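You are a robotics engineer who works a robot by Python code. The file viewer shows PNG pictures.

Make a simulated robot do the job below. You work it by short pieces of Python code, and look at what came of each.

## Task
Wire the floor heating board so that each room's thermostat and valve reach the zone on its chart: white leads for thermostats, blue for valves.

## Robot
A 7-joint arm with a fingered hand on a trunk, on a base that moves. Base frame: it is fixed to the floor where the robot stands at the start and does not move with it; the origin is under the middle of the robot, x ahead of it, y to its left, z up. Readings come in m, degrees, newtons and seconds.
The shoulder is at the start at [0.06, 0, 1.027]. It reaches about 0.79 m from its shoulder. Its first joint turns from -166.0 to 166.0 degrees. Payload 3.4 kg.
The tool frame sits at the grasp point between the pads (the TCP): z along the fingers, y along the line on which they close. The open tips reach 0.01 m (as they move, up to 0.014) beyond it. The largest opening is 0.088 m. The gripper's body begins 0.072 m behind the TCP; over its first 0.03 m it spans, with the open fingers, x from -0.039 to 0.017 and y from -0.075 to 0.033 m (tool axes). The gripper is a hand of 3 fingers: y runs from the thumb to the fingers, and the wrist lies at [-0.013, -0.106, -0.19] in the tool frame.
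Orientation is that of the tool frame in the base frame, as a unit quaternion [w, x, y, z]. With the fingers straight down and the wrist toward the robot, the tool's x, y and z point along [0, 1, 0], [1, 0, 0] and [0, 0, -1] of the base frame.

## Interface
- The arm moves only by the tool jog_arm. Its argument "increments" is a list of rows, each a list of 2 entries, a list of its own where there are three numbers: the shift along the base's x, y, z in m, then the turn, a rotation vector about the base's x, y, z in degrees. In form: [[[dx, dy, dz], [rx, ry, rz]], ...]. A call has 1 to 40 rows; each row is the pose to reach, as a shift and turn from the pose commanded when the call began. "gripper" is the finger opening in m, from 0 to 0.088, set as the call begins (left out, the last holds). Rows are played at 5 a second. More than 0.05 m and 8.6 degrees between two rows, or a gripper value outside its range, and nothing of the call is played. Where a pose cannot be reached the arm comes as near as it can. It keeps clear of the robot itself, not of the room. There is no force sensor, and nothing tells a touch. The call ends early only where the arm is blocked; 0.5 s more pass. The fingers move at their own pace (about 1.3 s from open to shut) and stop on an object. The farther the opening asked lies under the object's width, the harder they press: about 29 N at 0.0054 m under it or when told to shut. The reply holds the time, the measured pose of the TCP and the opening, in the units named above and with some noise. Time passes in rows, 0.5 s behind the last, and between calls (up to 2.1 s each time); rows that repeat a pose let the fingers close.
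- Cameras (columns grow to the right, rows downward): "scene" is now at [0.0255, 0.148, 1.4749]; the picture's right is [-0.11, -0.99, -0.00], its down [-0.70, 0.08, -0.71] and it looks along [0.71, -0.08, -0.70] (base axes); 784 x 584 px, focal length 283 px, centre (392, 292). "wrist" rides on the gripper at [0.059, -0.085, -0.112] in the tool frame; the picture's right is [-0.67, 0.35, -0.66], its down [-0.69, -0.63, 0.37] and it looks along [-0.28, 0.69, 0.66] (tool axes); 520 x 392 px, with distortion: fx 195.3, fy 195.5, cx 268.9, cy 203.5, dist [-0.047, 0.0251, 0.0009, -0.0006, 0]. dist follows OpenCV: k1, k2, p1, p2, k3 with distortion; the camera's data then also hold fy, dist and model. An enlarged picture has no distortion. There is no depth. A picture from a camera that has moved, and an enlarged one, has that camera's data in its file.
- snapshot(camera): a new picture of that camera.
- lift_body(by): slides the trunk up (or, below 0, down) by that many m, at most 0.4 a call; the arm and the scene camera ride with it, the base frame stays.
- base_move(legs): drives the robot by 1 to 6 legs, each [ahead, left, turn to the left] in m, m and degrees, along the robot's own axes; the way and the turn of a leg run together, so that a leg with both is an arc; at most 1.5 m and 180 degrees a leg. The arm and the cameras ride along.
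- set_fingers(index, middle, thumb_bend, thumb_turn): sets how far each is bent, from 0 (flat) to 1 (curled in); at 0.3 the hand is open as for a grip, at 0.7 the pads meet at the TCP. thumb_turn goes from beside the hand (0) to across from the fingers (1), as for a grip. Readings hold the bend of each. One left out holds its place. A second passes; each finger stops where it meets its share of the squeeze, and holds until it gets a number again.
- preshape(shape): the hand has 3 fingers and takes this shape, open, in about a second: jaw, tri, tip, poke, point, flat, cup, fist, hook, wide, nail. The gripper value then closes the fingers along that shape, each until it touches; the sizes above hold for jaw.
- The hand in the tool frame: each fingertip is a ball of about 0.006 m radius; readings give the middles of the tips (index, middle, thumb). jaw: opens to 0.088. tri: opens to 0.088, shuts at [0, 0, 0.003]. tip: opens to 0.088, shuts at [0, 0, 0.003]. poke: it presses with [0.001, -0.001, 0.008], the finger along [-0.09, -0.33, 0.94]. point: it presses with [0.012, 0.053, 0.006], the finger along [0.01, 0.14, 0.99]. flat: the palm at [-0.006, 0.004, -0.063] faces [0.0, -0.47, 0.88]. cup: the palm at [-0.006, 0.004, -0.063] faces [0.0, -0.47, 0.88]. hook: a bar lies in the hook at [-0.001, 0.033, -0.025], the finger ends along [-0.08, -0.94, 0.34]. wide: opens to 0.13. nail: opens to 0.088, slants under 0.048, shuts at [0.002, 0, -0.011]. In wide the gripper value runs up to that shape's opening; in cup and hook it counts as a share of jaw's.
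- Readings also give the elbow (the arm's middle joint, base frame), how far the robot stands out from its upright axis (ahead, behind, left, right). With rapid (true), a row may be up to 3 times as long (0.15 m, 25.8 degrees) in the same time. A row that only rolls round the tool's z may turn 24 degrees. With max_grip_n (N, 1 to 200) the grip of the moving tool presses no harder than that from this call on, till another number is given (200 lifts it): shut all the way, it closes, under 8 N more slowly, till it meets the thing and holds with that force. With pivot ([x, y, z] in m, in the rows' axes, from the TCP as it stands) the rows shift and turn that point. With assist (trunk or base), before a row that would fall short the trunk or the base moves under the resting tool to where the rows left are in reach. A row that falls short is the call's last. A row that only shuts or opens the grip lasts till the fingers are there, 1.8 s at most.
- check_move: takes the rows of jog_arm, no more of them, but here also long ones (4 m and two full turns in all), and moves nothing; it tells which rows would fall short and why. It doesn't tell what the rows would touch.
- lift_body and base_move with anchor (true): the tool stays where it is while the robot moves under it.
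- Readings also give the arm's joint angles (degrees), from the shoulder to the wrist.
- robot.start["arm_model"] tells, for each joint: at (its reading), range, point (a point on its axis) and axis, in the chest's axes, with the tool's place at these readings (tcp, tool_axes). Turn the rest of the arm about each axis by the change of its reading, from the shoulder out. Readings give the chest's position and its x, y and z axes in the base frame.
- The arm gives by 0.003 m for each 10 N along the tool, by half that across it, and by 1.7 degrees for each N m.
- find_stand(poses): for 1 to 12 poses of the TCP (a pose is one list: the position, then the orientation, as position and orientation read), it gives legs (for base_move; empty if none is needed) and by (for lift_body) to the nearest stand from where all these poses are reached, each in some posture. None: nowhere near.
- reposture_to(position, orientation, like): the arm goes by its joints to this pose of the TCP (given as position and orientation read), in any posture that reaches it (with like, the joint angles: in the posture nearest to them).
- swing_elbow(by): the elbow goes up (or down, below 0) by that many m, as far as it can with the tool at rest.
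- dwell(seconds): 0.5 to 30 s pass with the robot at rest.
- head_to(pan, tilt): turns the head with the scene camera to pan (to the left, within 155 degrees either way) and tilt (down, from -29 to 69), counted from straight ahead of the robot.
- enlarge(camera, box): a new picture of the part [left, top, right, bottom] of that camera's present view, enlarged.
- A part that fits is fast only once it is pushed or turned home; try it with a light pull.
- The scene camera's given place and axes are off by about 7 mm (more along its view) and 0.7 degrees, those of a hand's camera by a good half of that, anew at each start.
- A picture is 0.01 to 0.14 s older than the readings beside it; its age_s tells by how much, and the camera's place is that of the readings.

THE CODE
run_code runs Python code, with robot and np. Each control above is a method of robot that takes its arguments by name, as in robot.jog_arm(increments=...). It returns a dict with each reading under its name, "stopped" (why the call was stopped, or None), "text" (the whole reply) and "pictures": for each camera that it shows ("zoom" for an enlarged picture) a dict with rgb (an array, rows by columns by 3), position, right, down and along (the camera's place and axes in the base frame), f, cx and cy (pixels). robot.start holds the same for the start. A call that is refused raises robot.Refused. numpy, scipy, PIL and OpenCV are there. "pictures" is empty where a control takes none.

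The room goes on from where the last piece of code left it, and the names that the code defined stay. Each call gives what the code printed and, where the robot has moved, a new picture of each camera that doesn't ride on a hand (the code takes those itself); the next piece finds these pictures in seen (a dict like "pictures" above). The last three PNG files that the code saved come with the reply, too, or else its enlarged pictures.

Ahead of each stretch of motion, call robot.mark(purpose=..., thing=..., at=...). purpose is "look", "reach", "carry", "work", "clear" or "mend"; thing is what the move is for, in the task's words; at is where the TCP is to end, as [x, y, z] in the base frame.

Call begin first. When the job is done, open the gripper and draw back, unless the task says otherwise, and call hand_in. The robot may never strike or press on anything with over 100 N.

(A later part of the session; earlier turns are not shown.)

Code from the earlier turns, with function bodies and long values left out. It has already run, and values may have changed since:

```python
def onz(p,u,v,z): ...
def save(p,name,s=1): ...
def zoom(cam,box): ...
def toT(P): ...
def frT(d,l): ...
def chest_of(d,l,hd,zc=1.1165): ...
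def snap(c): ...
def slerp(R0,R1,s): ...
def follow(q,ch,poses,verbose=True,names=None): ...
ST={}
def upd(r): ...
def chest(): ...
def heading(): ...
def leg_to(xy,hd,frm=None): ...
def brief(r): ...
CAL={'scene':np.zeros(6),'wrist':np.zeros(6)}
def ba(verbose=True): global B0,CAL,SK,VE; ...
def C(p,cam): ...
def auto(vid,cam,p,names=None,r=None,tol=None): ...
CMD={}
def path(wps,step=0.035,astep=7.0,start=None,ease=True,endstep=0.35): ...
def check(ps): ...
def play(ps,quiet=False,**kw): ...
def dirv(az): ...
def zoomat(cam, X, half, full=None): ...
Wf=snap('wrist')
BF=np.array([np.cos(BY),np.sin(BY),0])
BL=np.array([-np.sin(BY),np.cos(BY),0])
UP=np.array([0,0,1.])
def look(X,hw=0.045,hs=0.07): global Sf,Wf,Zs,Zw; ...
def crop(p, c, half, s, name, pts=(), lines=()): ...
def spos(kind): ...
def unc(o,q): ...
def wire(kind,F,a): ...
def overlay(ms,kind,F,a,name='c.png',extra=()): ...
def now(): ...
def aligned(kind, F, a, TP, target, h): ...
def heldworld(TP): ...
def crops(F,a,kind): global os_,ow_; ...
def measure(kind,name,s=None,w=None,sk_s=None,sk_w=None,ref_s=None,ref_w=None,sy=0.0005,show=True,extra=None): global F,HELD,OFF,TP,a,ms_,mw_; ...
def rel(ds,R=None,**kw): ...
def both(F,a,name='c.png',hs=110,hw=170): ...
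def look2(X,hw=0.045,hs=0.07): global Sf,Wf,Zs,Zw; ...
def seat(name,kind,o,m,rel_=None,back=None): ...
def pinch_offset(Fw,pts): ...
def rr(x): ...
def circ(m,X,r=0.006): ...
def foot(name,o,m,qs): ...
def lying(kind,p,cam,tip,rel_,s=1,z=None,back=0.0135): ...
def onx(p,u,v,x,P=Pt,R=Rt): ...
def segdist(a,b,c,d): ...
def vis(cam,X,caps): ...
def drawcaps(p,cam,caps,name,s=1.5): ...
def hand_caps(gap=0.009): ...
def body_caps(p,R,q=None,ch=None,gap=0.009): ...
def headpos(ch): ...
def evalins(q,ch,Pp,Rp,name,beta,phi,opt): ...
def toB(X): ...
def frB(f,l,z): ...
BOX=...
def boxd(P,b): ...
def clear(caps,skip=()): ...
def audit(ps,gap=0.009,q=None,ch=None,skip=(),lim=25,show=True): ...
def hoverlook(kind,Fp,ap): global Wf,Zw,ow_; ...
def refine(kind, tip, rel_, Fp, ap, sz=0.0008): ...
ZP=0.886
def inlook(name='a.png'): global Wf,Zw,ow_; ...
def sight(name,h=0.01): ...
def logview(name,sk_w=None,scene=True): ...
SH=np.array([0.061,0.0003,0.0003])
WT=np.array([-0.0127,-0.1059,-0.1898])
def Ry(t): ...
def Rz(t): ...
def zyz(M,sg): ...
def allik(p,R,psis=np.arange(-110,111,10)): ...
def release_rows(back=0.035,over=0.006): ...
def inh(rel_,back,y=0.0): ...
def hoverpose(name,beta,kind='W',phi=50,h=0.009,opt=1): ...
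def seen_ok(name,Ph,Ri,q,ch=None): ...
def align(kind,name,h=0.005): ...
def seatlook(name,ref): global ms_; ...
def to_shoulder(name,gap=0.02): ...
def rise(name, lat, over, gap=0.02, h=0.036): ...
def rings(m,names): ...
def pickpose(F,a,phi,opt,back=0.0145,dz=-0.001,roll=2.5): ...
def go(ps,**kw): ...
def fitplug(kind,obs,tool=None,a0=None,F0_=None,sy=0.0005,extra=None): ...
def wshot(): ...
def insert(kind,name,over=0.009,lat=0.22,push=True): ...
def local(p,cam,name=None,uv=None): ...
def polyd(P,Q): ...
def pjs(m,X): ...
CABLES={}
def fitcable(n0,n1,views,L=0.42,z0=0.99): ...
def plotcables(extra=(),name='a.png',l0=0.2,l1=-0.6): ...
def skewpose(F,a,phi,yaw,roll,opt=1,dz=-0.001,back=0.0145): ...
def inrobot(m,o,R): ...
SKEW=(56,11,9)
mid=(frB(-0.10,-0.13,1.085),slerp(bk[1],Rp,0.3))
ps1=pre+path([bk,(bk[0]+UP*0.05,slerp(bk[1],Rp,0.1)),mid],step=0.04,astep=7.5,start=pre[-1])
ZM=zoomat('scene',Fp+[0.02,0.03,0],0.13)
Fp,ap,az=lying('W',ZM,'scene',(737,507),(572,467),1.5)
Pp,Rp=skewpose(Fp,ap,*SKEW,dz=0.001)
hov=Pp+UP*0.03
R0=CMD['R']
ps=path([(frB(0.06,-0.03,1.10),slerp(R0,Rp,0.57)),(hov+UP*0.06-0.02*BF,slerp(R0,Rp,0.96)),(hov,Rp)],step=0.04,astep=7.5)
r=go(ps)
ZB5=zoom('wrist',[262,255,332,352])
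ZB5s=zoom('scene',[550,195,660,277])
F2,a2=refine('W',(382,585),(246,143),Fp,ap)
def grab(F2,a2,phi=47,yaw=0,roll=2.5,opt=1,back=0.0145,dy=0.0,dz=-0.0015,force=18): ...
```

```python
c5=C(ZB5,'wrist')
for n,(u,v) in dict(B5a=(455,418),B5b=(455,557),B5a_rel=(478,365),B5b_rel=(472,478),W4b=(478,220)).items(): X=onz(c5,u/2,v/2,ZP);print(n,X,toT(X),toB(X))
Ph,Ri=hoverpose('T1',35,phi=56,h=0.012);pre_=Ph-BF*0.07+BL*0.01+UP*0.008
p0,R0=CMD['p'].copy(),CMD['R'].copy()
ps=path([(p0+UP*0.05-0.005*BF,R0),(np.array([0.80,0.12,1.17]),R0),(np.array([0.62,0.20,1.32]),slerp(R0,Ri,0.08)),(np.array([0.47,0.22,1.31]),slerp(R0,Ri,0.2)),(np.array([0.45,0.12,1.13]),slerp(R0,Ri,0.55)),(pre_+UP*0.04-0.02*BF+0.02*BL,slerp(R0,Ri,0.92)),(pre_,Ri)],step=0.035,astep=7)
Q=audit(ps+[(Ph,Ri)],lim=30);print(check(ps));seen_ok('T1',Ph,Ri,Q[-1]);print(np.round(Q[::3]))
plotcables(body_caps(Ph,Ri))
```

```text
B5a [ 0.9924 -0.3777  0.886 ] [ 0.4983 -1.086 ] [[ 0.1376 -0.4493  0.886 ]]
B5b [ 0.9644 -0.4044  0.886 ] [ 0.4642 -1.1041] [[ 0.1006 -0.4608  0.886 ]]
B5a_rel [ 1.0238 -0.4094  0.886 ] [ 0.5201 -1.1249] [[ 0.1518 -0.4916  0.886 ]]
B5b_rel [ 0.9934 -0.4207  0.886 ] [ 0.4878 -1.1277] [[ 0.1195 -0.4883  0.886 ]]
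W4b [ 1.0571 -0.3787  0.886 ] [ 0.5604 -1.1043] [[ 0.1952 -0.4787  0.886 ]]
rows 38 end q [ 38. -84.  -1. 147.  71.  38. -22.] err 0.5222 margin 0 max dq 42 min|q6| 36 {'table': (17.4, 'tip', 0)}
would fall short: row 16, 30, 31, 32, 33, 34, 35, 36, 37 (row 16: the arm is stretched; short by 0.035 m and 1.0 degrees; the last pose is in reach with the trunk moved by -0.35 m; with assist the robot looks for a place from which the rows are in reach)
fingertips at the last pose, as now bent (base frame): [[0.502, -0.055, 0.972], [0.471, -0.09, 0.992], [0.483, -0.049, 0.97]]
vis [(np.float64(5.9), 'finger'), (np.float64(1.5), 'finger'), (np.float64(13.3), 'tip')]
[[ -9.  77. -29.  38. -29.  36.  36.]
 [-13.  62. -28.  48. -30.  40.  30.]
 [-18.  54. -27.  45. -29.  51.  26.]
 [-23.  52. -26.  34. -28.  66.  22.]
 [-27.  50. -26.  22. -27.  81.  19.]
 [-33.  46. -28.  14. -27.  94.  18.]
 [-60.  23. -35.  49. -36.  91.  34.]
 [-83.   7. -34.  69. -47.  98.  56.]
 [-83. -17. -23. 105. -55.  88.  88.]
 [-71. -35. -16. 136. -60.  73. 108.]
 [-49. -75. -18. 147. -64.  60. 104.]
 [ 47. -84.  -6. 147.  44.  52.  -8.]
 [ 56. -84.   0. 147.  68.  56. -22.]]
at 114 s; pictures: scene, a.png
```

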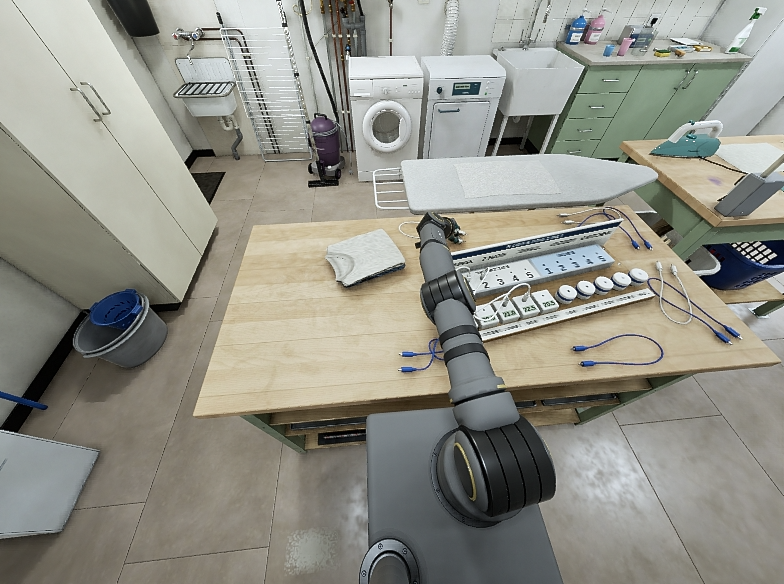

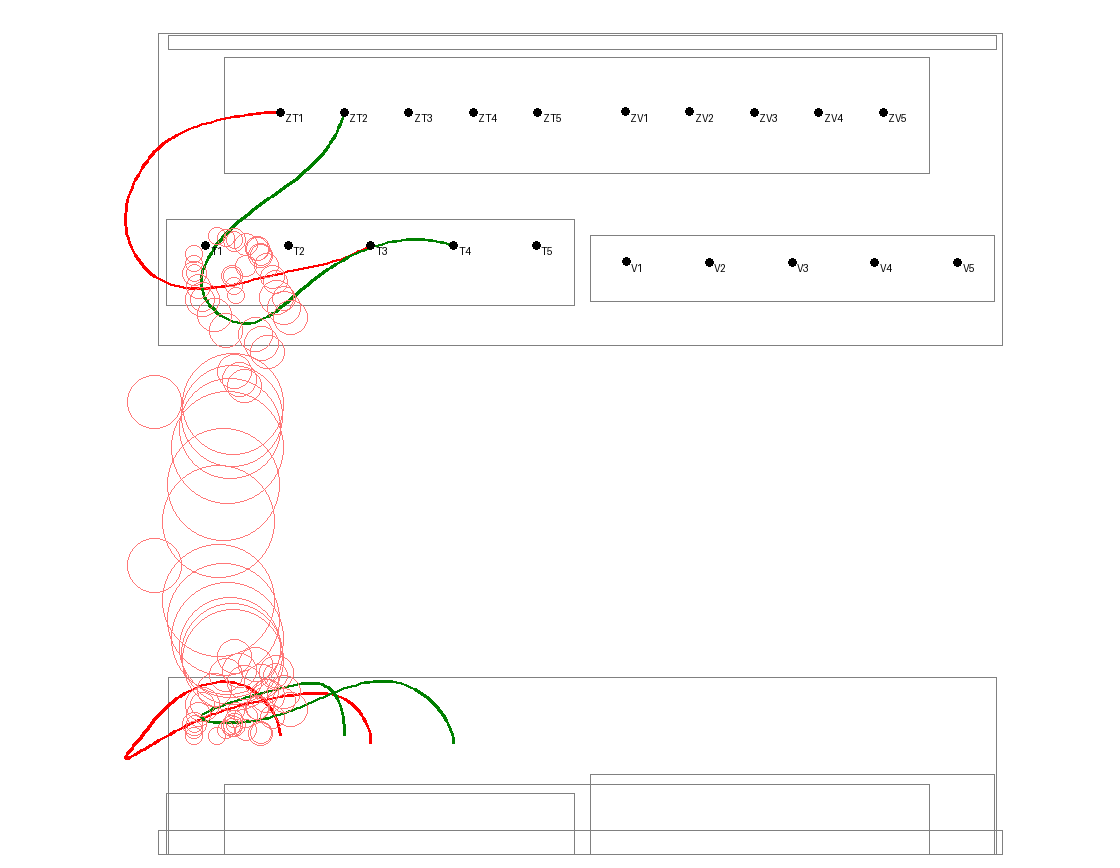

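```python
chN=chest_of(-0.315,-0.56,15.3,1.1065);sh=chN[0]-chest()[0];sh[2]=0
for beta in (40,50,60):
    Ph,Ri=hoverpose('T1',beta,phi=56,h=0.012);pre_=Ph-BF*0.07+BL*0.01+UP*0.008
    top=(np.array([0.60,0.19,1.29]),slerp(R0,Ri,0.25))
    ps1=path([(p0+UP*0.05-0.005*BF,R0),(np.array([0.78,0.10,1.15]),slerp(R0,Ri,0.1)),top],step=0.035,astep=7)
    ps2=path([(np.array([0.45,0.17,1.25]),slerp(R0,Ri,0.35)),(np.array([0.46,0.08,1.11]),slerp(R0,Ri,0.65)),(pre_+UP*0.04-0.01*BF+0.015*BL,slerp(R0,Ri,0.92)),(pre_,Ri)],step=0.035,astep=7,start=(top[0]+sh,top[1]))
    print(beta);Q1=audit(ps1,lim=30);Q2=audit(ps2+[(Ph,Ri),(Ph-UP*0.027,Ri)],q=Q1[-1],ch=chN,lim=30);seen_ok('T1',Ph,Ri,Q2[-2],chN)
    print(np.round(Q2[::4]))
```

```text
40
rows 18 end q [-55.  12. -27.  67. -38.  79.  48.] err 0.0000 margin 34 max dq 6 min|q6| 36 {'table': (17.2, 'tip', 0)}
rows 17 end q [ -77.  -84. -107.  134. -157.   23.  136.] err 0.0841 margin 0 max dq 23 min|q6| 9 {'therm': (7.4, 'mid', 16)}
vis [(np.float64(9.9), 'finger'), (np.float64(4.5), 'finger'), (np.float64(13.1), 'finger')]
[[ -58.    7.  -27.   73.  -40.   78.   53.]
 [ -59.  -18.  -22.  115.  -52.   60.   86.]
 [ -40.  -33.  -30.  147.  -73.   25.  109.]
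 [ -51.  -66.  -86.  147. -128.   18.  122.]
 [ -77.  -84. -107.  134. -157.   23.  136.]]
50
rows 18 end q [-53.  11. -25.  67. -36.  78.  45.] err 0.0000 margin 34 max dq 6 min|q6| 36 {'table': (17.2, 'tip', 0)}
rows 17 end q [ -88.  -59. -119.  128.  -61.  -14.   53.] err 0.0295 margin 0 max dq 23 min|q6| 0 {'therm': (7.4, 'mid', 16)}
vis [(np.float64(12.6), 'finger'), (np.float64(6.6), 'tip'), (np.float64(13.3), 'tip')]
[[ -56.    7.  -25.   73.  -38.   78.   50.]
 [ -56.  -19.  -22.  115.  -47.   56.   78.]
 [ -42.  -34.  -36.  145.  -59.   20.   86.]
 [ -54.  -57.  -89.  147.  -65.    3.   57.]
 [ -88.  -59. -119.  128.  -61.  -14.   53.]]
60
rows 18 end q [-51.  11. -24.  66. -34.  78.  42.] err 0.0000 margin 34 max dq 6 min|q6| 36 {'table': (17.2, 'tip', 0)}
rows 17 end q [ -81.  -78. -109.  120.  -30.   10.    5.] err 0.0000 margin 2 max dq 18 min|q6| 10 {'therm': (7.4, 'mid', 16), 'plugT3': (27.8, 'palm', 16)}
vis [(np.float64(13.0), 'tip'), (np.float64(6.8), 'tip'), (np.float64(13.3), 'tip')]
[[ -53.    6.  -23.   73.  -36.   77.   46.]
 [ -54.  -19.  -22.  114.  -41.   53.   69.]
 [ -47.  -36.  -44.  142.  -43.   19.   62.]
 [ -57.  -68.  -91.  140.  -43.   17.   25.]
 [ -81.  -78. -109.  120.  -30.   10.    5.]]
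at 114 s; pictures: none, as the robot has not moved
```

```python
chN=chest_of(-0.34,-0.55,15.3,1.1065);sh=chN[0]-chest()[0];sh[2]=0
Ph,Ri=hoverpose('T1',58,phi=56,h=0.012);pre_=Ph-BF*0.07+BL*0.01+UP*0.008
top=(np.array([0.61,0.19,1.29]),slerp(R0,Ri,0.25))
ps1=path([(p0+UP*0.05-0.005*BF,R0),(np.array([0.78,0.10,1.15]),slerp(R0,Ri,0.1)),top],step=0.03,astep=7)
ps2=path([(np.array([0.47,0.16,1.22]),slerp(R0,Ri,0.4)),(np.array([0.47,0.07,1.10]),slerp(R0,Ri,0.7)),(pre_+UP*0.04-0.01*BF+0.015*BL,slerp(R0,Ri,0.92)),(pre_,Ri)],step=0.035,astep=7,start=(top[0]+sh,top[1]))
Q1=audit(ps1,lim=30);Q2=audit(ps2+[(Ph,Ri),(Ph-UP*0.027,Ri)],q=Q1[-1],ch=chN,lim=30);print(np.round(Q2[::3]))
robot.mark(purpose='carry',thing='white lead, first plug to the HALL thermostat',at=list(map(float,Ph)))
r=go(ps1);print(r['fingertips'])
r=upd(robot.base_move(legs=[leg_to(chN[0][:2],heading())]));brief(r);print(toT(chest()[0]));now()
Wf=snap('wrist');save(Wf,'b.png',1.5);inlook()
```

```text
rows 20 end q [-49.  13. -24.  64. -33.  78.  41.] err 0.0000 margin 33 max dq 6 min|q6| 36 {'table': (15.1, 'tip', 0)}
rows 16 end q [ -86.  -78. -109.  115.  -28.    9.    6.] err 0.0000 margin 6 max dq 17 min|q6| 9 {'therm': (7.4, 'mid', 15), 'plugT3': (29.8, 'palm', 15)}
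[[ -51.    8.  -24.   72.  -34.   74.   46.]
 [ -51.  -11.  -26.  108.  -37.   49.   62.]
 [ -47.  -23.  -40.  132.  -33.   20.   58.]
 [ -59.  -44.  -75.  139.  -34.   11.   37.]
 [ -66.  -71.  -99.  132.  -35.   13.   16.]
 [ -86.  -78. -109.  115.  -28.    9.    6.]]
t 118.7 rows 20 stop None pos [0.6113 0.1904 1.2908] err mm [1.3 0.4 0.8] deg 0.6 gap 0.0 q [-48.1, 13.8, -23.2, 62.9, -32.9, 77.9, 40.1]
[[0.0026, -0.0087, -0.0014], [-0.0082, -0.0009, -0.0437], [-0.0054, 0.0054, -0.0015]]
t 121.0 stop None pos [0.4992, 0.175, 1.2904] gap 0.0 q [-48.2, 13.6, -23.2, 63.1, -33.0, 77.8, 40.2] chest [0.0431, -0.0849, 1.1075] hd 15.3
[-0.3377 -0.5494]
at 122 s; pictures: scene, b.png, a.png
```

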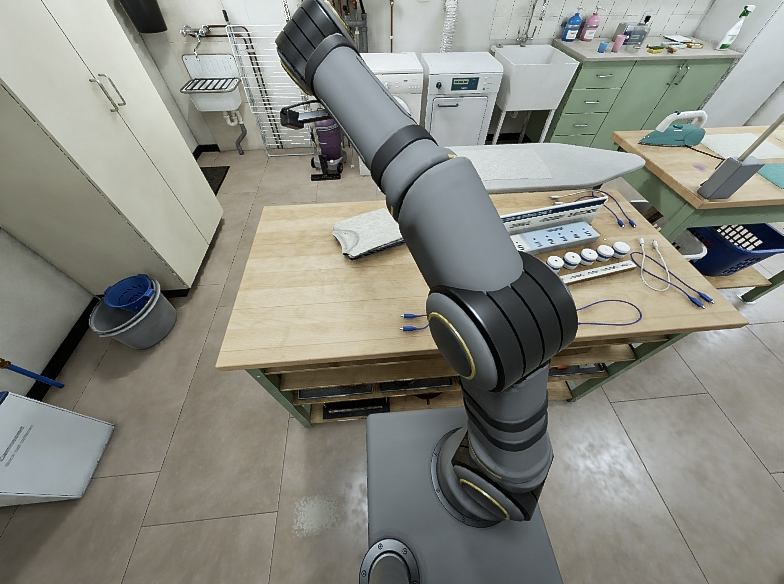

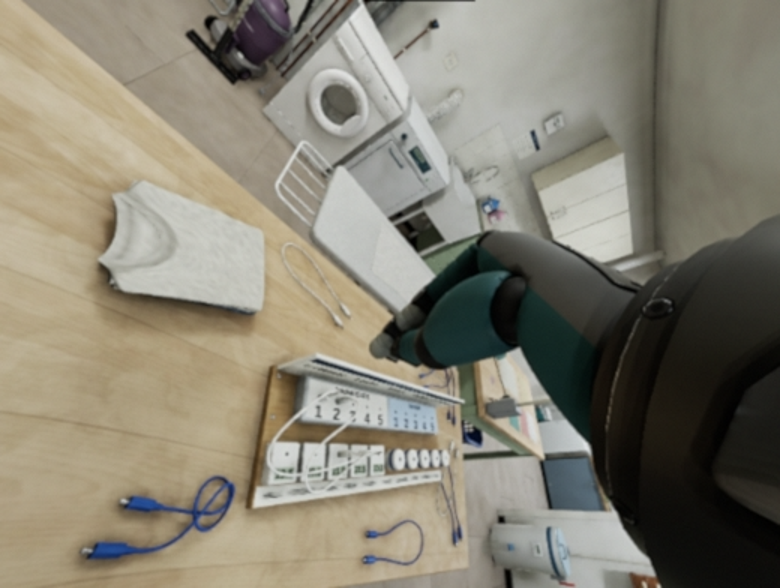

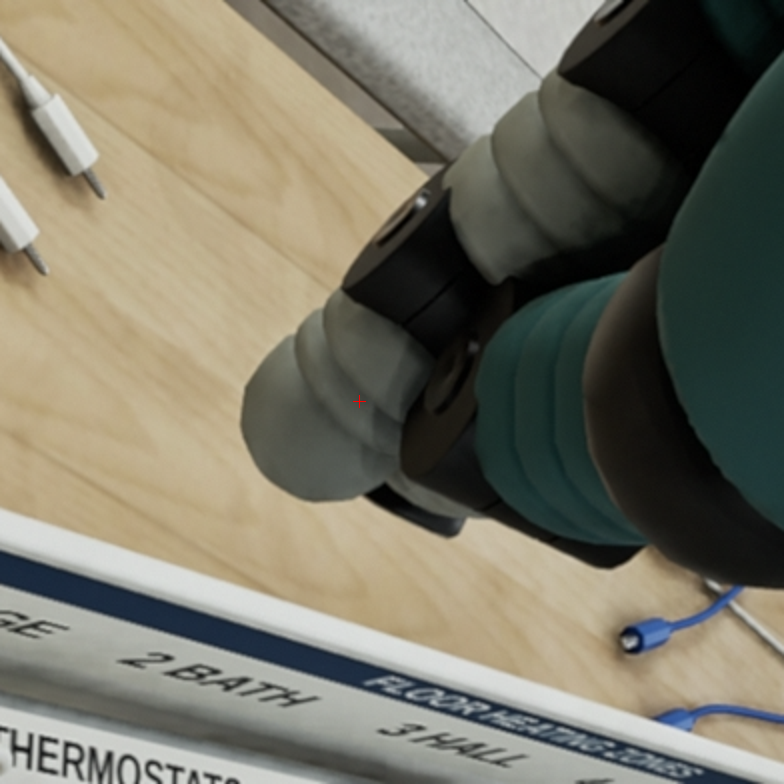

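```python
ZQ=zoomat('wrist',np.array([0.9,0.03,ZP]),0.12,Wf);save(ZQ,'a.png',2)
ZQ2=zoomat('wrist',SK['T2']+UP*0.04+BF*0.03,0.2,Wf);save(ZQ2,'b.png',2)
ZQ3=zoomat('wrist',np.array([1.02,-0.45,ZP]),0.18,Wf);save(ZQ3,'c.png',2)
```

```text
at 125 s; pictures: a.png, b.png, c.png
```

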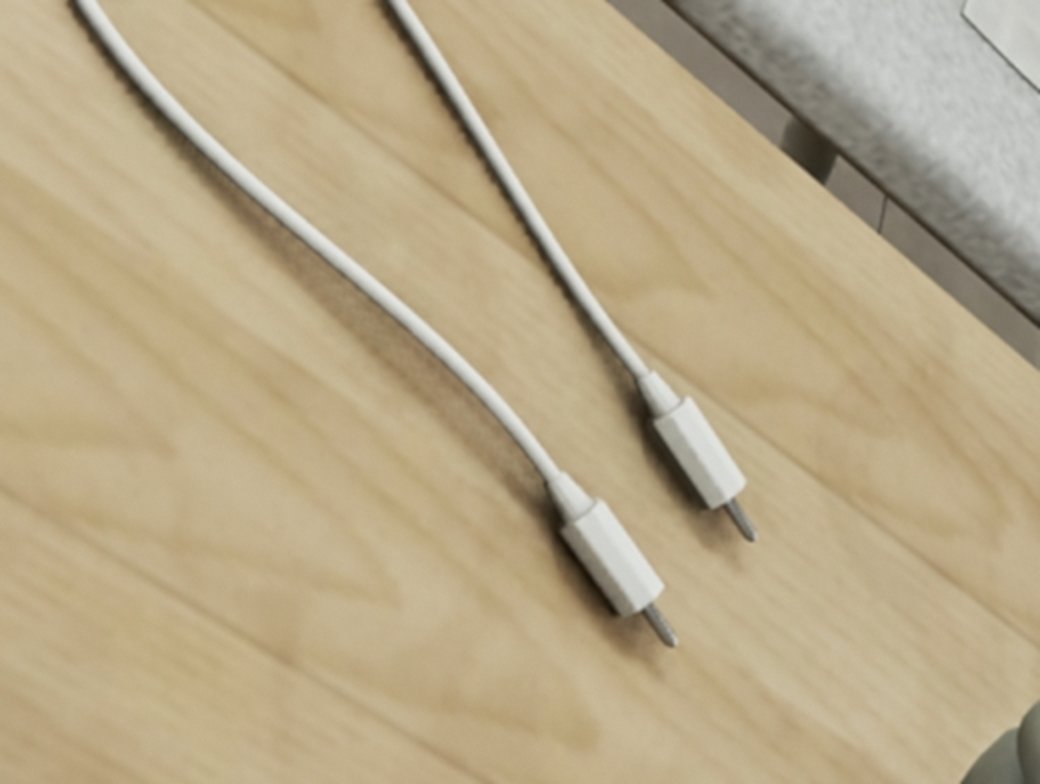

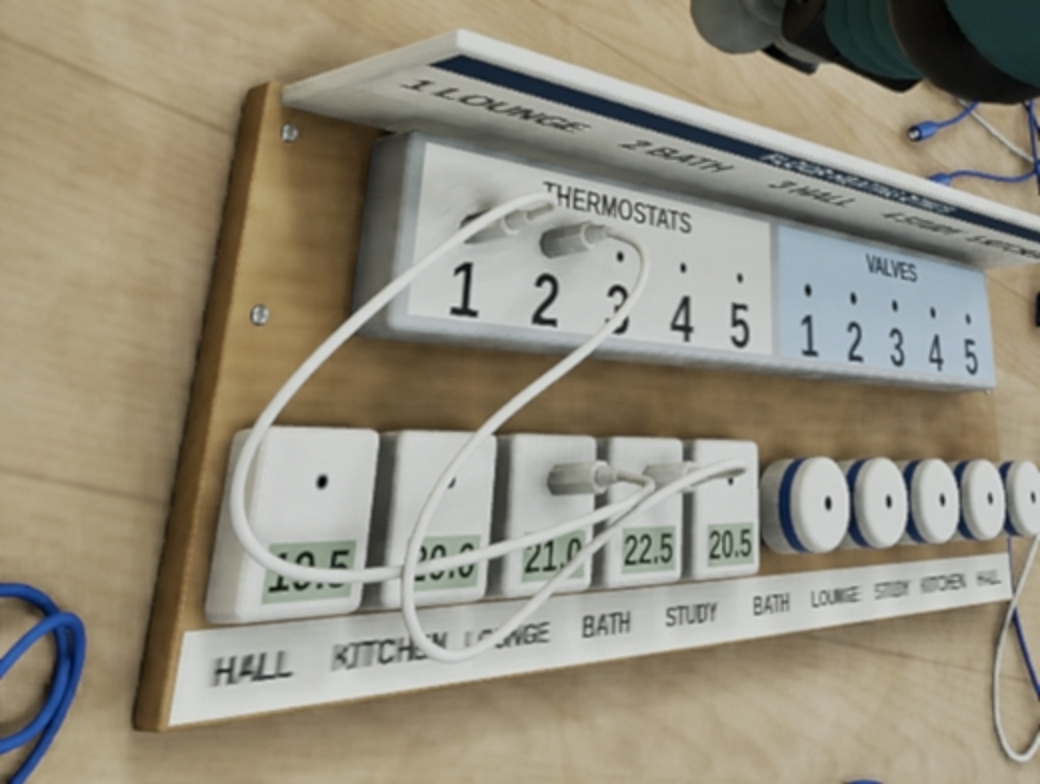

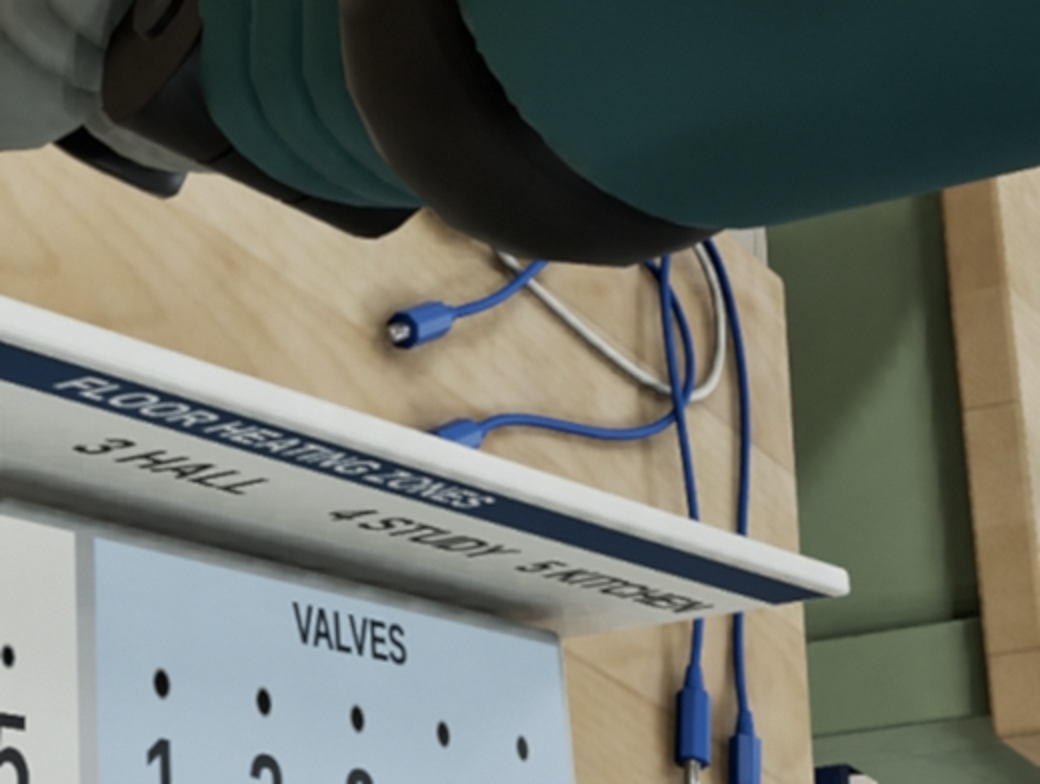

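```python
print(auto('wq','wrist',ZQ2,['T1','ZT3','ZT4','ZT5','ZV1','ZV2','ZV3','ZV4','ZV5','V1','V2','V3'],tol=4));ba(False);print(CAL)
Fp,ap,az=lying('W',ZQ,'wrist',(670,640),(554,478),2)
chC=chest_of(-0.224,-0.60,15.3,1.1065)
for phi in (60,70,80,90,100):
  for roll in (2.5,5):
    P,R=skewpose(Fp,ap,phi,0,roll);w=P+R@WT;print(phi,roll,'L %.3f'%np.linalg.norm(w-(chC[0]+chC[1]@SH)),toT(w),w[2])
```

```text
['T1', 'ZT3', 'ZT4', 'ZT5', 'ZV1', 'ZV2', 'ZV3', 'ZV4', 'ZV5', 'V1', 'V2', 'V3']
{'scene': array([ 0.0001,  0.0031,  0.0029, -0.0058, -0.0006, -0.007 ]), 'wrist': array([ 0.0028,  0.007 , -0.003 , -0.0014,  0.0088,  0.0049])}
len 0.0479 (model 0.0483) az -98.6 face [ 0.8834 -0.0242  0.886 ] table [ 0.488  -0.7162]
60 2.5 L 0.591 [ 0.4254 -0.5789] 1.0536853000130357
60 5 L 0.585 [ 0.4188 -0.5759] 1.0485798001204112
70 2.5 L 0.577 [ 0.4121 -0.6073] 1.0658230378713789
70 5 L 0.570 [ 0.405  -0.6041] 1.0606828696621031
80 2.5 L 0.564 [ 0.3983 -0.6373] 1.072326204340836
80 5 L 0.556 [ 0.3909 -0.634 ] 1.0671674615143596
90 2.5 L 0.553 [ 0.3845 -0.668 ] 1.072997203998993
90 5 L 0.545 [ 0.3771 -0.6647] 1.0678365446351115
100 2.5 L 0.544 [ 0.371  -0.6985] 1.0678156488607797
100 5 L 0.537 [ 0.3639 -0.6953] 1.0626697892723074
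at 125 s; pictures: none, as the robot has not moved
```

```python
Pp,Rp=skewpose(Fp,ap,85,0,2.5);hov=Pp+UP*0.03
robot.mark(purpose='mend',thing='white lead behind the chart: fetch it with an upright pinch',at=list(map(float,Pp)))
r=upd(robot.base_move(legs=[leg_to(frT(-0.227,-0.62),15.4)]));brief(r);print(toT(chest()[0]));p0,R0=now()
ps=path([(np.array([0.80,0.04,1.12]),slerp(R0,Rp,0.7)),(hov+UP*0.05-0.01*BF,Rp),(hov,Rp)],step=0.04)
Q=audit(ps+[(Pp,Rp)],0.025,lim=35);print(check(ps+[(Pp-UP*0.003,Rp)]))
r=go(ps,gripper=0.025);print(r['fingertips']);hoverlook('W',Fp,ap)
```

```text
t 127.2 stop None pos [0.625, 0.1373, 1.29] gap 0.0 q [-48.2, 13.6, -23.2, 63.1, -33.0, 77.8, 40.2] chest [0.1697, -0.1232, 1.1066] hd 15.4
[-0.226  -0.6202]
rows 15 end q [ -4.  72. -20.  42.  -4.  33.  29.] err 0.0000 margin 39 max dq 6 min|q6| 33 {'table': (-1.0, 'tip', 14)}
every row is in reach
fingertips at the last pose, as now bent (base frame): [[0.881, -0.008, 0.883], [0.88, -0.016, 0.925], [0.886, -0.018, 0.884]]
t 131.5 rows 14 stop None pos [ 0.8828 -0.0118  0.9192] err mm [-2.6 -1.9  1.2] deg 0.2 gap 0.0233 q [-3.9, 67.8, -18.5, 43.2, -5.2, 35.4, 28.0]
[[0.0004, 0.0176, 0.0034], [-0.0076, -0.0033, -0.0404], [0.0005, -0.0193, 0.0027]]
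at 132 s; pictures: scene, a.png
```

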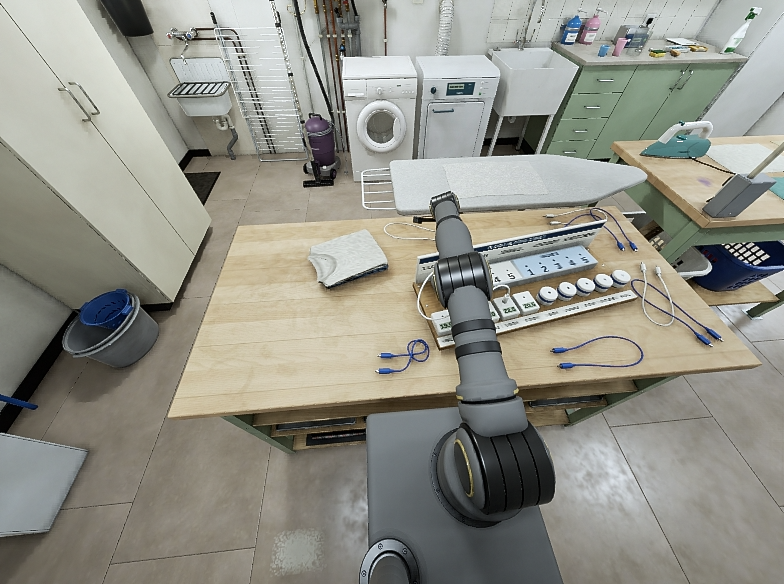

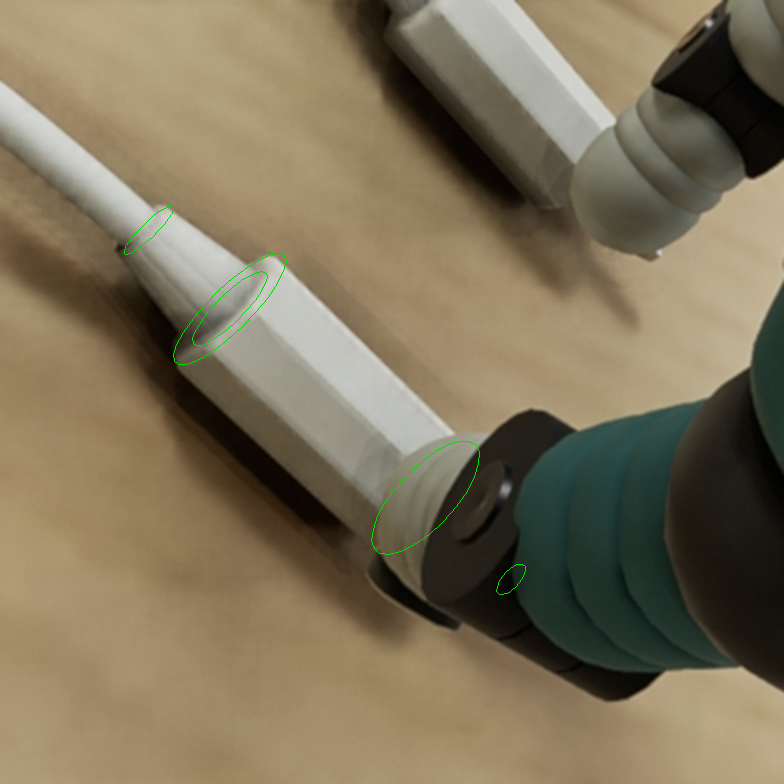

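```python
F2,a2=refine('W',None,(141,228),Fp,ap)
grab(F2,a2,85,0,2.5,dz=-0.002,force=18)
def holding():
    ft=np.array(ST['fingertips']);s=ft[0][1]-ft[2][1];print('tips apart %.4f'%s,ft[0],ft[2]);return 0.016<s<0.028
assert holding()
p0,R0=CMD['p'].copy(),CMD['R'].copy()
r=play(path([(p0+UP*0.04-0.005*BF,R0)],step=0.02,endstep=0.8));print(holding());inlook()
```

```text
shift mm [-0.0732  0.6217 -0.1271] daz 0.2 res [ 0.1  0.  -0.1  0.5 -0.2  0.1]
t 132.7 rows 4 stop None pos [ 0.8864 -0.0099  0.8917] err mm [ 1.1 -0.6  4.8] deg 0.3 gap 0.0236 q [-3.6, 72.7, -18.8, 39.6, -5.2, 34.3, 29.4]
t 134.3 rows 3 stop None pos [ 0.8862 -0.0097  0.8916] err mm [ 0.9 -0.4  4.7] deg 0.2 gap 0.0041 q [-3.6, 72.9, -18.8, 39.2, -5.1, 34.6, 29.4]
[[0.001, 0.0062, 0.0027], [-0.0066, -0.0022, -0.0443], [-0.001, -0.0111, 0.0025]]
tips apart 0.0173 [0.001  0.0062 0.0027] [-0.001  -0.0111  0.0025]
t 135.4 rows 3 stop None pos [ 0.8821 -0.0116  0.9287] err mm [ 1.3 -0.1  1.8] deg 0.2 gap 0.004 q [-4.2, 66.1, -18.5, 44.6, -5.2, 35.7, 27.7]
tips apart 0.0191 [0.     0.008  0.0032] [-0.001  -0.0111  0.0025]
True
at 136 s; pictures: scene, a.png
```

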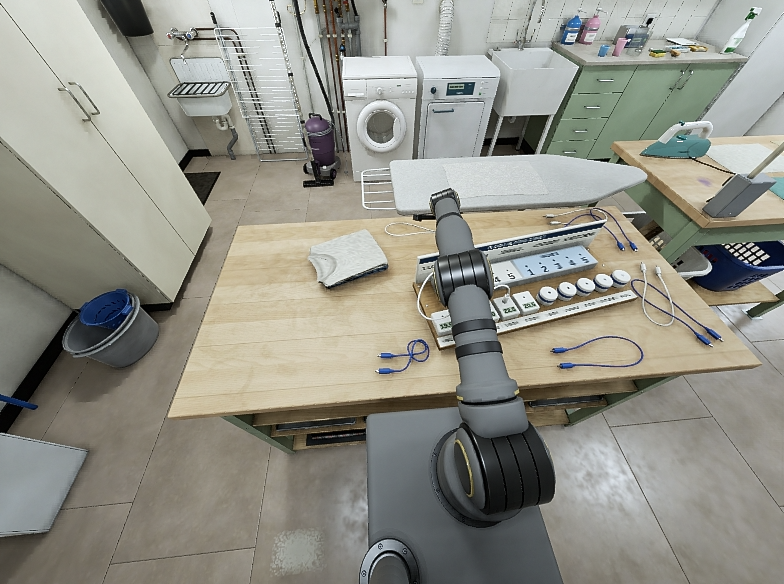

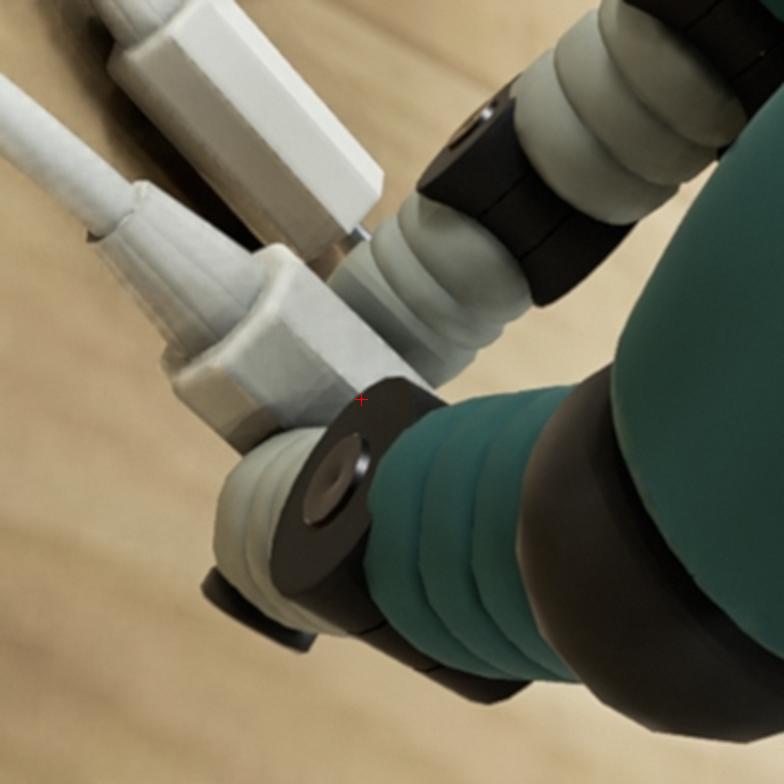

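```python
Aset=np.array([0.515,0.165,ZP]);aset=dirv(-76)
Ps,Rs=skewpose(Aset+0.0145*aset,aset,85,0,2.5,dz=0.0005)
p0,R0=CMD['p'].copy(),CMD['R'].copy()
top=(np.array([0.585,0.13,1.365]),slerp(R0,Rs,0.6))
ps1=path([(np.array([0.80,0.07,1.12]),slerp(R0,Rs,0.2)),(np.array([0.70,0.13,1.27]),slerp(R0,Rs,0.4)),top],step=0.03)
Q1=audit(ps1);print(np.round(Q1[::3]))
robot.mark(purpose='carry',thing='white lead to the clear table left of the board',at=list(map(float,Ps)))
r=go(ps1);assert holding()
r=upd(robot.base_move(legs=[leg_to(frT(-0.335,-0.55),heading())]));brief(r);print(toT(chest()[0]));now();print(holding())
Wf=snap('wrist');save(Wf,'b.png',1.5)
```

```text
rows 21 end q [-42.  14. -20.  44. -19.  91.  26.] err 0.0000 margin 24 max dq 4 min|q6| 35 {}
[[ -5.  63. -19.  48.  -6.  35.  28.]
 [-11.  51. -19.  55.  -7.  40.  27.]
 [-16.  42. -20.  58.  -9.  48.  27.]
 [-21.  35. -20.  56. -10.  57.  27.]
 [-26.  31. -20.  48. -12.  69.  27.]
 [-31.  24. -20.  45. -14.  79.  26.]
 [-38.  16. -20.  44. -18.  87.  26.]]
t 141.1 rows 21 stop None pos [0.5853 0.1298 1.3641] err mm [ 0.3 -0.2 -0.9] deg 0.3 gap 0.0033 q [-39.5, 14.4, -17.5, 42.8, -20.5, 91.5, 26.1]
tips apart 0.0194 [0.0013 0.0079 0.004 ] [-0.0006 -0.0115  0.0035]
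t 143.5 stop None pos [0.4617, 0.1705, 1.3644] gap 0.0 q [-39.5, 14.5, -17.5, 42.7, -20.5, 91.5, 26.2] chest [0.0444, -0.0847, 1.1067] hd 15.5
[-0.3364 -0.5495]
tips apart 0.0053 [0.0012 0.0021 0.0026] [-0.0029 -0.0032  0.0017]
False
at 143 s; pictures: scene, b.png
```

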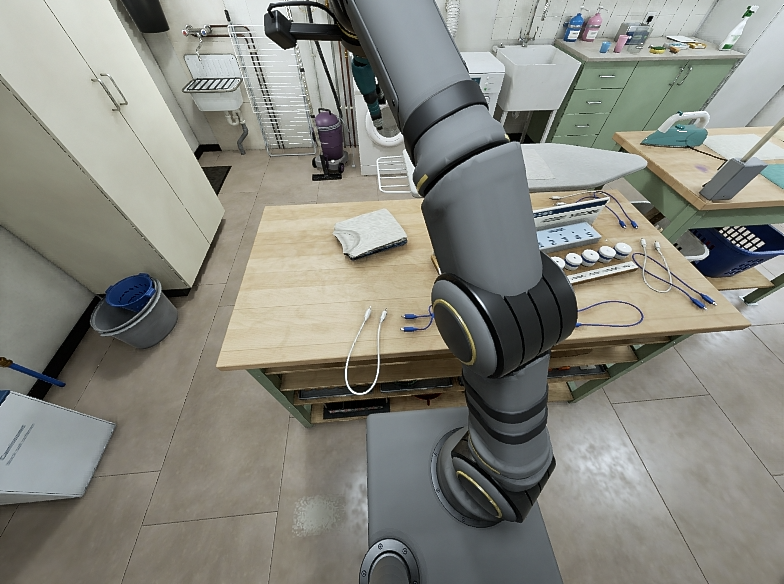

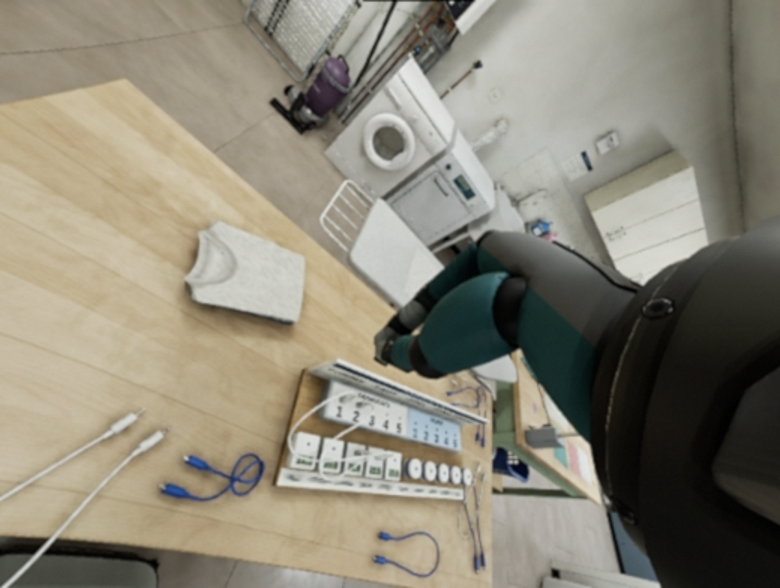

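```python
print(BOX, list(CABLES.keys()) if isinstance(CABLES,dict) else len(CABLES))
Sf=snap('scene');save(Sf,'c.png',1.5)
Z1=zoom('scene',[320,275,450,372]);save(Z1,'a.png',1.5)
```

```text
{'board': (-0.167, 0.056, -0.516, 0.087, 0.87, 0.897), 'ctl': (-0.044, 0.039, -0.464, 0.04, 0.87, 0.9293), 'sign': (0.045, 0.055, -0.512, 0.08, 0.87, 1.006), 'therm': (-0.138, -0.077, -0.21, 0.081, 0.87, 0.9232), 'valves': (-0.135, -0.088, -0.51, -0.222, 0.87, 0.937)} ['ZT1-T3', 'ZT2-T4']
at 143 s; pictures: c.png, a.png
```

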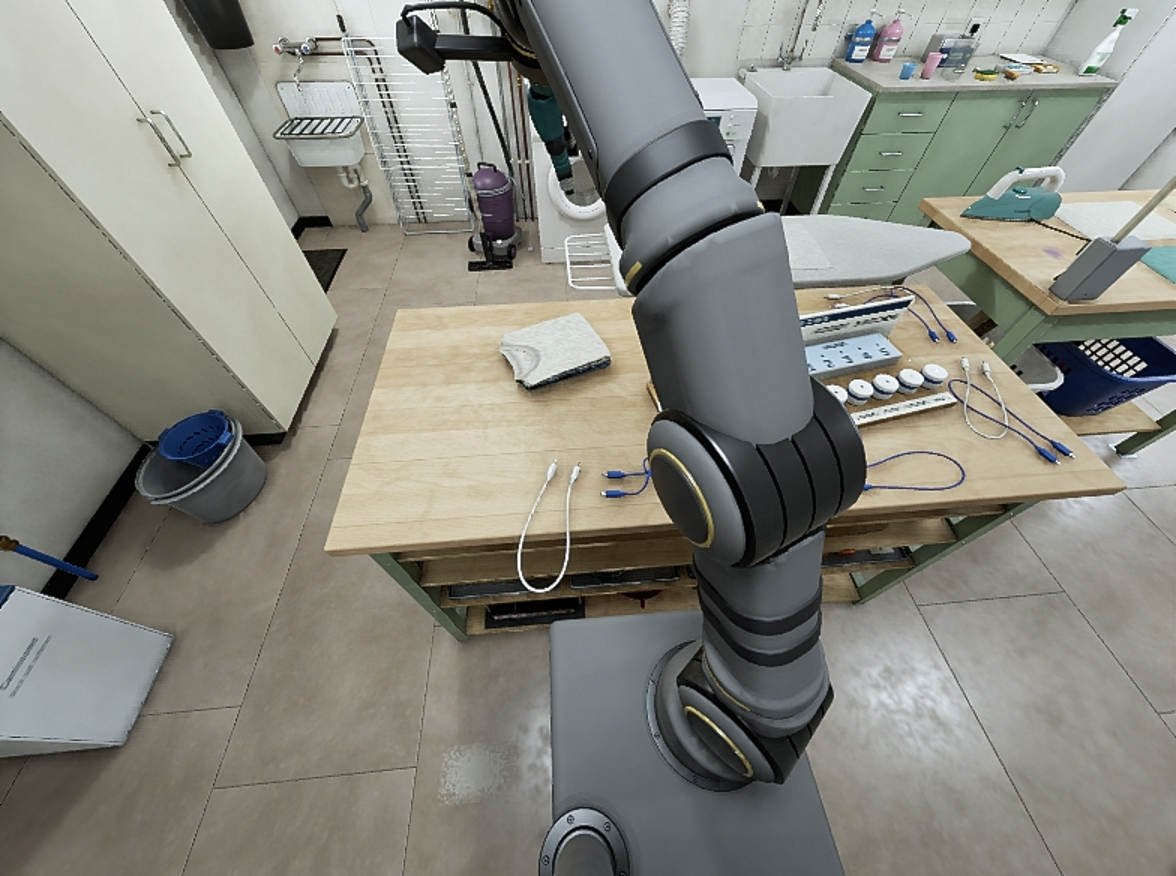

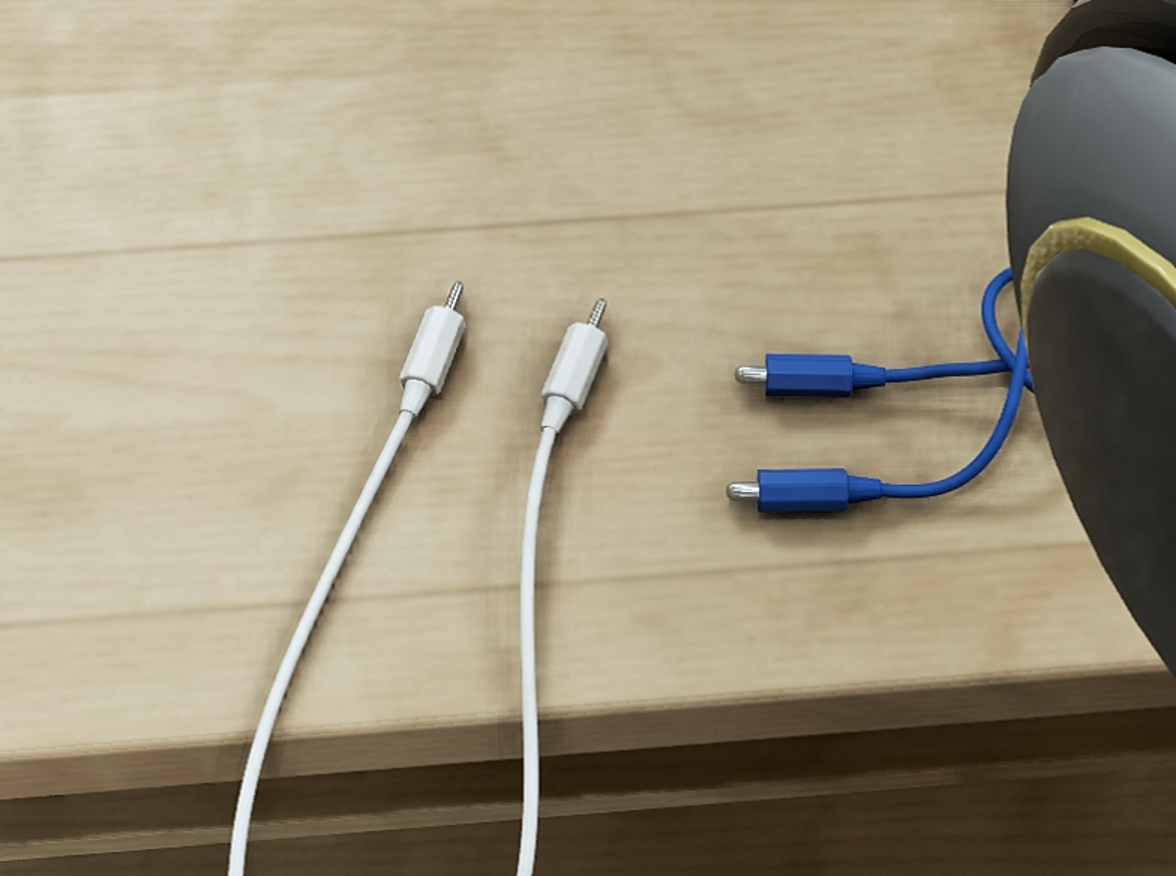

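```python
FL,aL,azL=lying('W',Z1,'scene',(457,287),(409,413),1.5)
FR,aR,azR=lying('W',Z1,'scene',(601,304),(550,429),1.5)
print(lying('B',Z1,'scene',(742,374),(885,376),1.5))
print(lying('B',Z1,'scene',(734,491),(880,489),1.5))
print(spos('W'),spos('B'))
ch=chest();q0=np.array(ST['joint angles']);print(ch[0],q0)
now()
for F_,a_ in((FL,aL),(FR,aR)):
    Pp,Rp=pickpose(F_,a_,47,1)
    print(Pp, 'wrist',Pp+Rp@WT, np.linalg.norm(Pp+Rp@WT-(ch[0]+ch[1]@SH)))
    Ph,Ri=hoverpose('T1',58,'W',49)
    follow(q0,ch,[(Pp+UP*0.1,Rp),(Pp+UP*0.03,Rp),(Pp,Rp),(Pp+UP*0.08,Rp),(Ph-0.07*BF,Ri),(Ph,Ri)])
print(CABLES['ZT1-T3'].shape if hasattr(CABLES['ZT1-T3'],'shape') else CABLES)
```

```text
len 0.0474 (model 0.0483) az -4.0 face [0.4437 0.2089 0.886 ] table [ 0.127  -0.3738]
len 0.0474 (model 0.0483) az -7.1 face [0.4461 0.1644 0.886 ] table [ 0.1174 -0.4172]
len 0.0433 (model 0.0425) az 100.1 face [0.4422 0.1091 0.886 ] table [ 0.0988 -0.4694]
(array([0.4422, 0.1091, 0.886 ]), array([-0.1758,  0.9844,  0.    ]), np.float64(100.12480317265603))
len 0.0428 (model 0.0425) az 102.0 face [0.4019 0.1049 0.886 ] table [ 0.0588 -0.4627]
(array([0.4019, 0.1049, 0.886 ]), array([-0.2072,  0.9783,  0.    ]), np.float64(101.95677559927674))
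{'tip': 0.0123, 'face': 0.0, 'back': -0.026, 'rel': -0.036} {'tip': 0.0065, 'face': 0.0, 'back': -0.026, 'rel': -0.036}
[ 0.0444 -0.0847  1.1067] [-39.5  14.5 -17.5  42.7 -20.5  91.5  26.2]
[0.4274 0.2099 0.8874] wrist [0.2996 0.1064 1.0301] 0.2738607481126328
   0 [  30.    8.   57.  140. -164.   21.  113.] err 0.0629 0.1345 m 0 elbow [ 0.16 -0.05  1.36]
   1 [  32.   38.   59.  139. -164.   39.   81.] err 0.0002 0.0066 m 0 elbow [ 0.28 -0.09  1.3 ]
   2 [  37.   56.   61.  138. -164.   46.   65.] err 0.0017 0.0103 m 0 elbow [ 0.32 -0.12  1.24]
   3 [  50.   41.   80.  140. -145.   36.   59.] err 0.0000 0.0000 m 7 elbow [ 0.27 -0.14  1.3 ]
   4 [  95.   38.   57.  130. -105.  -25.  100.] err 0.0000 0.0000 m 2 elbow [ 0.16 -0.23  1.3 ]
   5 [  79.   43.   53.  118. -103.  -20.  104.] err 0.0000 0.0000 m 23 elbow [ 0.21 -0.23  1.28]
[0.4299 0.1663 0.8874] wrist [0.2968 0.0698 1.0301] 0.2499069336861419
   0 [-111.  -18.  -89.  146. -164.   23.   93.] err 0.0002 0.1381 m 0 elbow [ 0.18 -0.11  1.36]
   1 [-131.  -44. -113.  145. -164.   41.   71.] err 0.0001 0.0001 m 0 elbow [ 0.28 -0.15  1.28]
   2 [-127.  -67. -113.  143. -164.   49.   50.] err 0.0030 0.0130 m 0 elbow [ 0.32 -0.19  1.2 ]
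   3 [-116.  -53.  -93.  146. -143.   40.   46.] err 0.0000 0.0000 m 1 elbow [ 0.27 -0.2   1.26]
   4 [ -83.  -40. -121.  130. -108.  -24.  101.] err 0.0000 0.0024 m 0 elbow [ 0.16 -0.24  1.3 ]
   5 [ -97.  -46. -123.  118. -109.  -17.  107.] err 0.0000 0.0000 m 23 elbow [ 0.21 -0.24  1.27]
(120, 3)
at 143 s; pictures: none, as the robot has not moved
```

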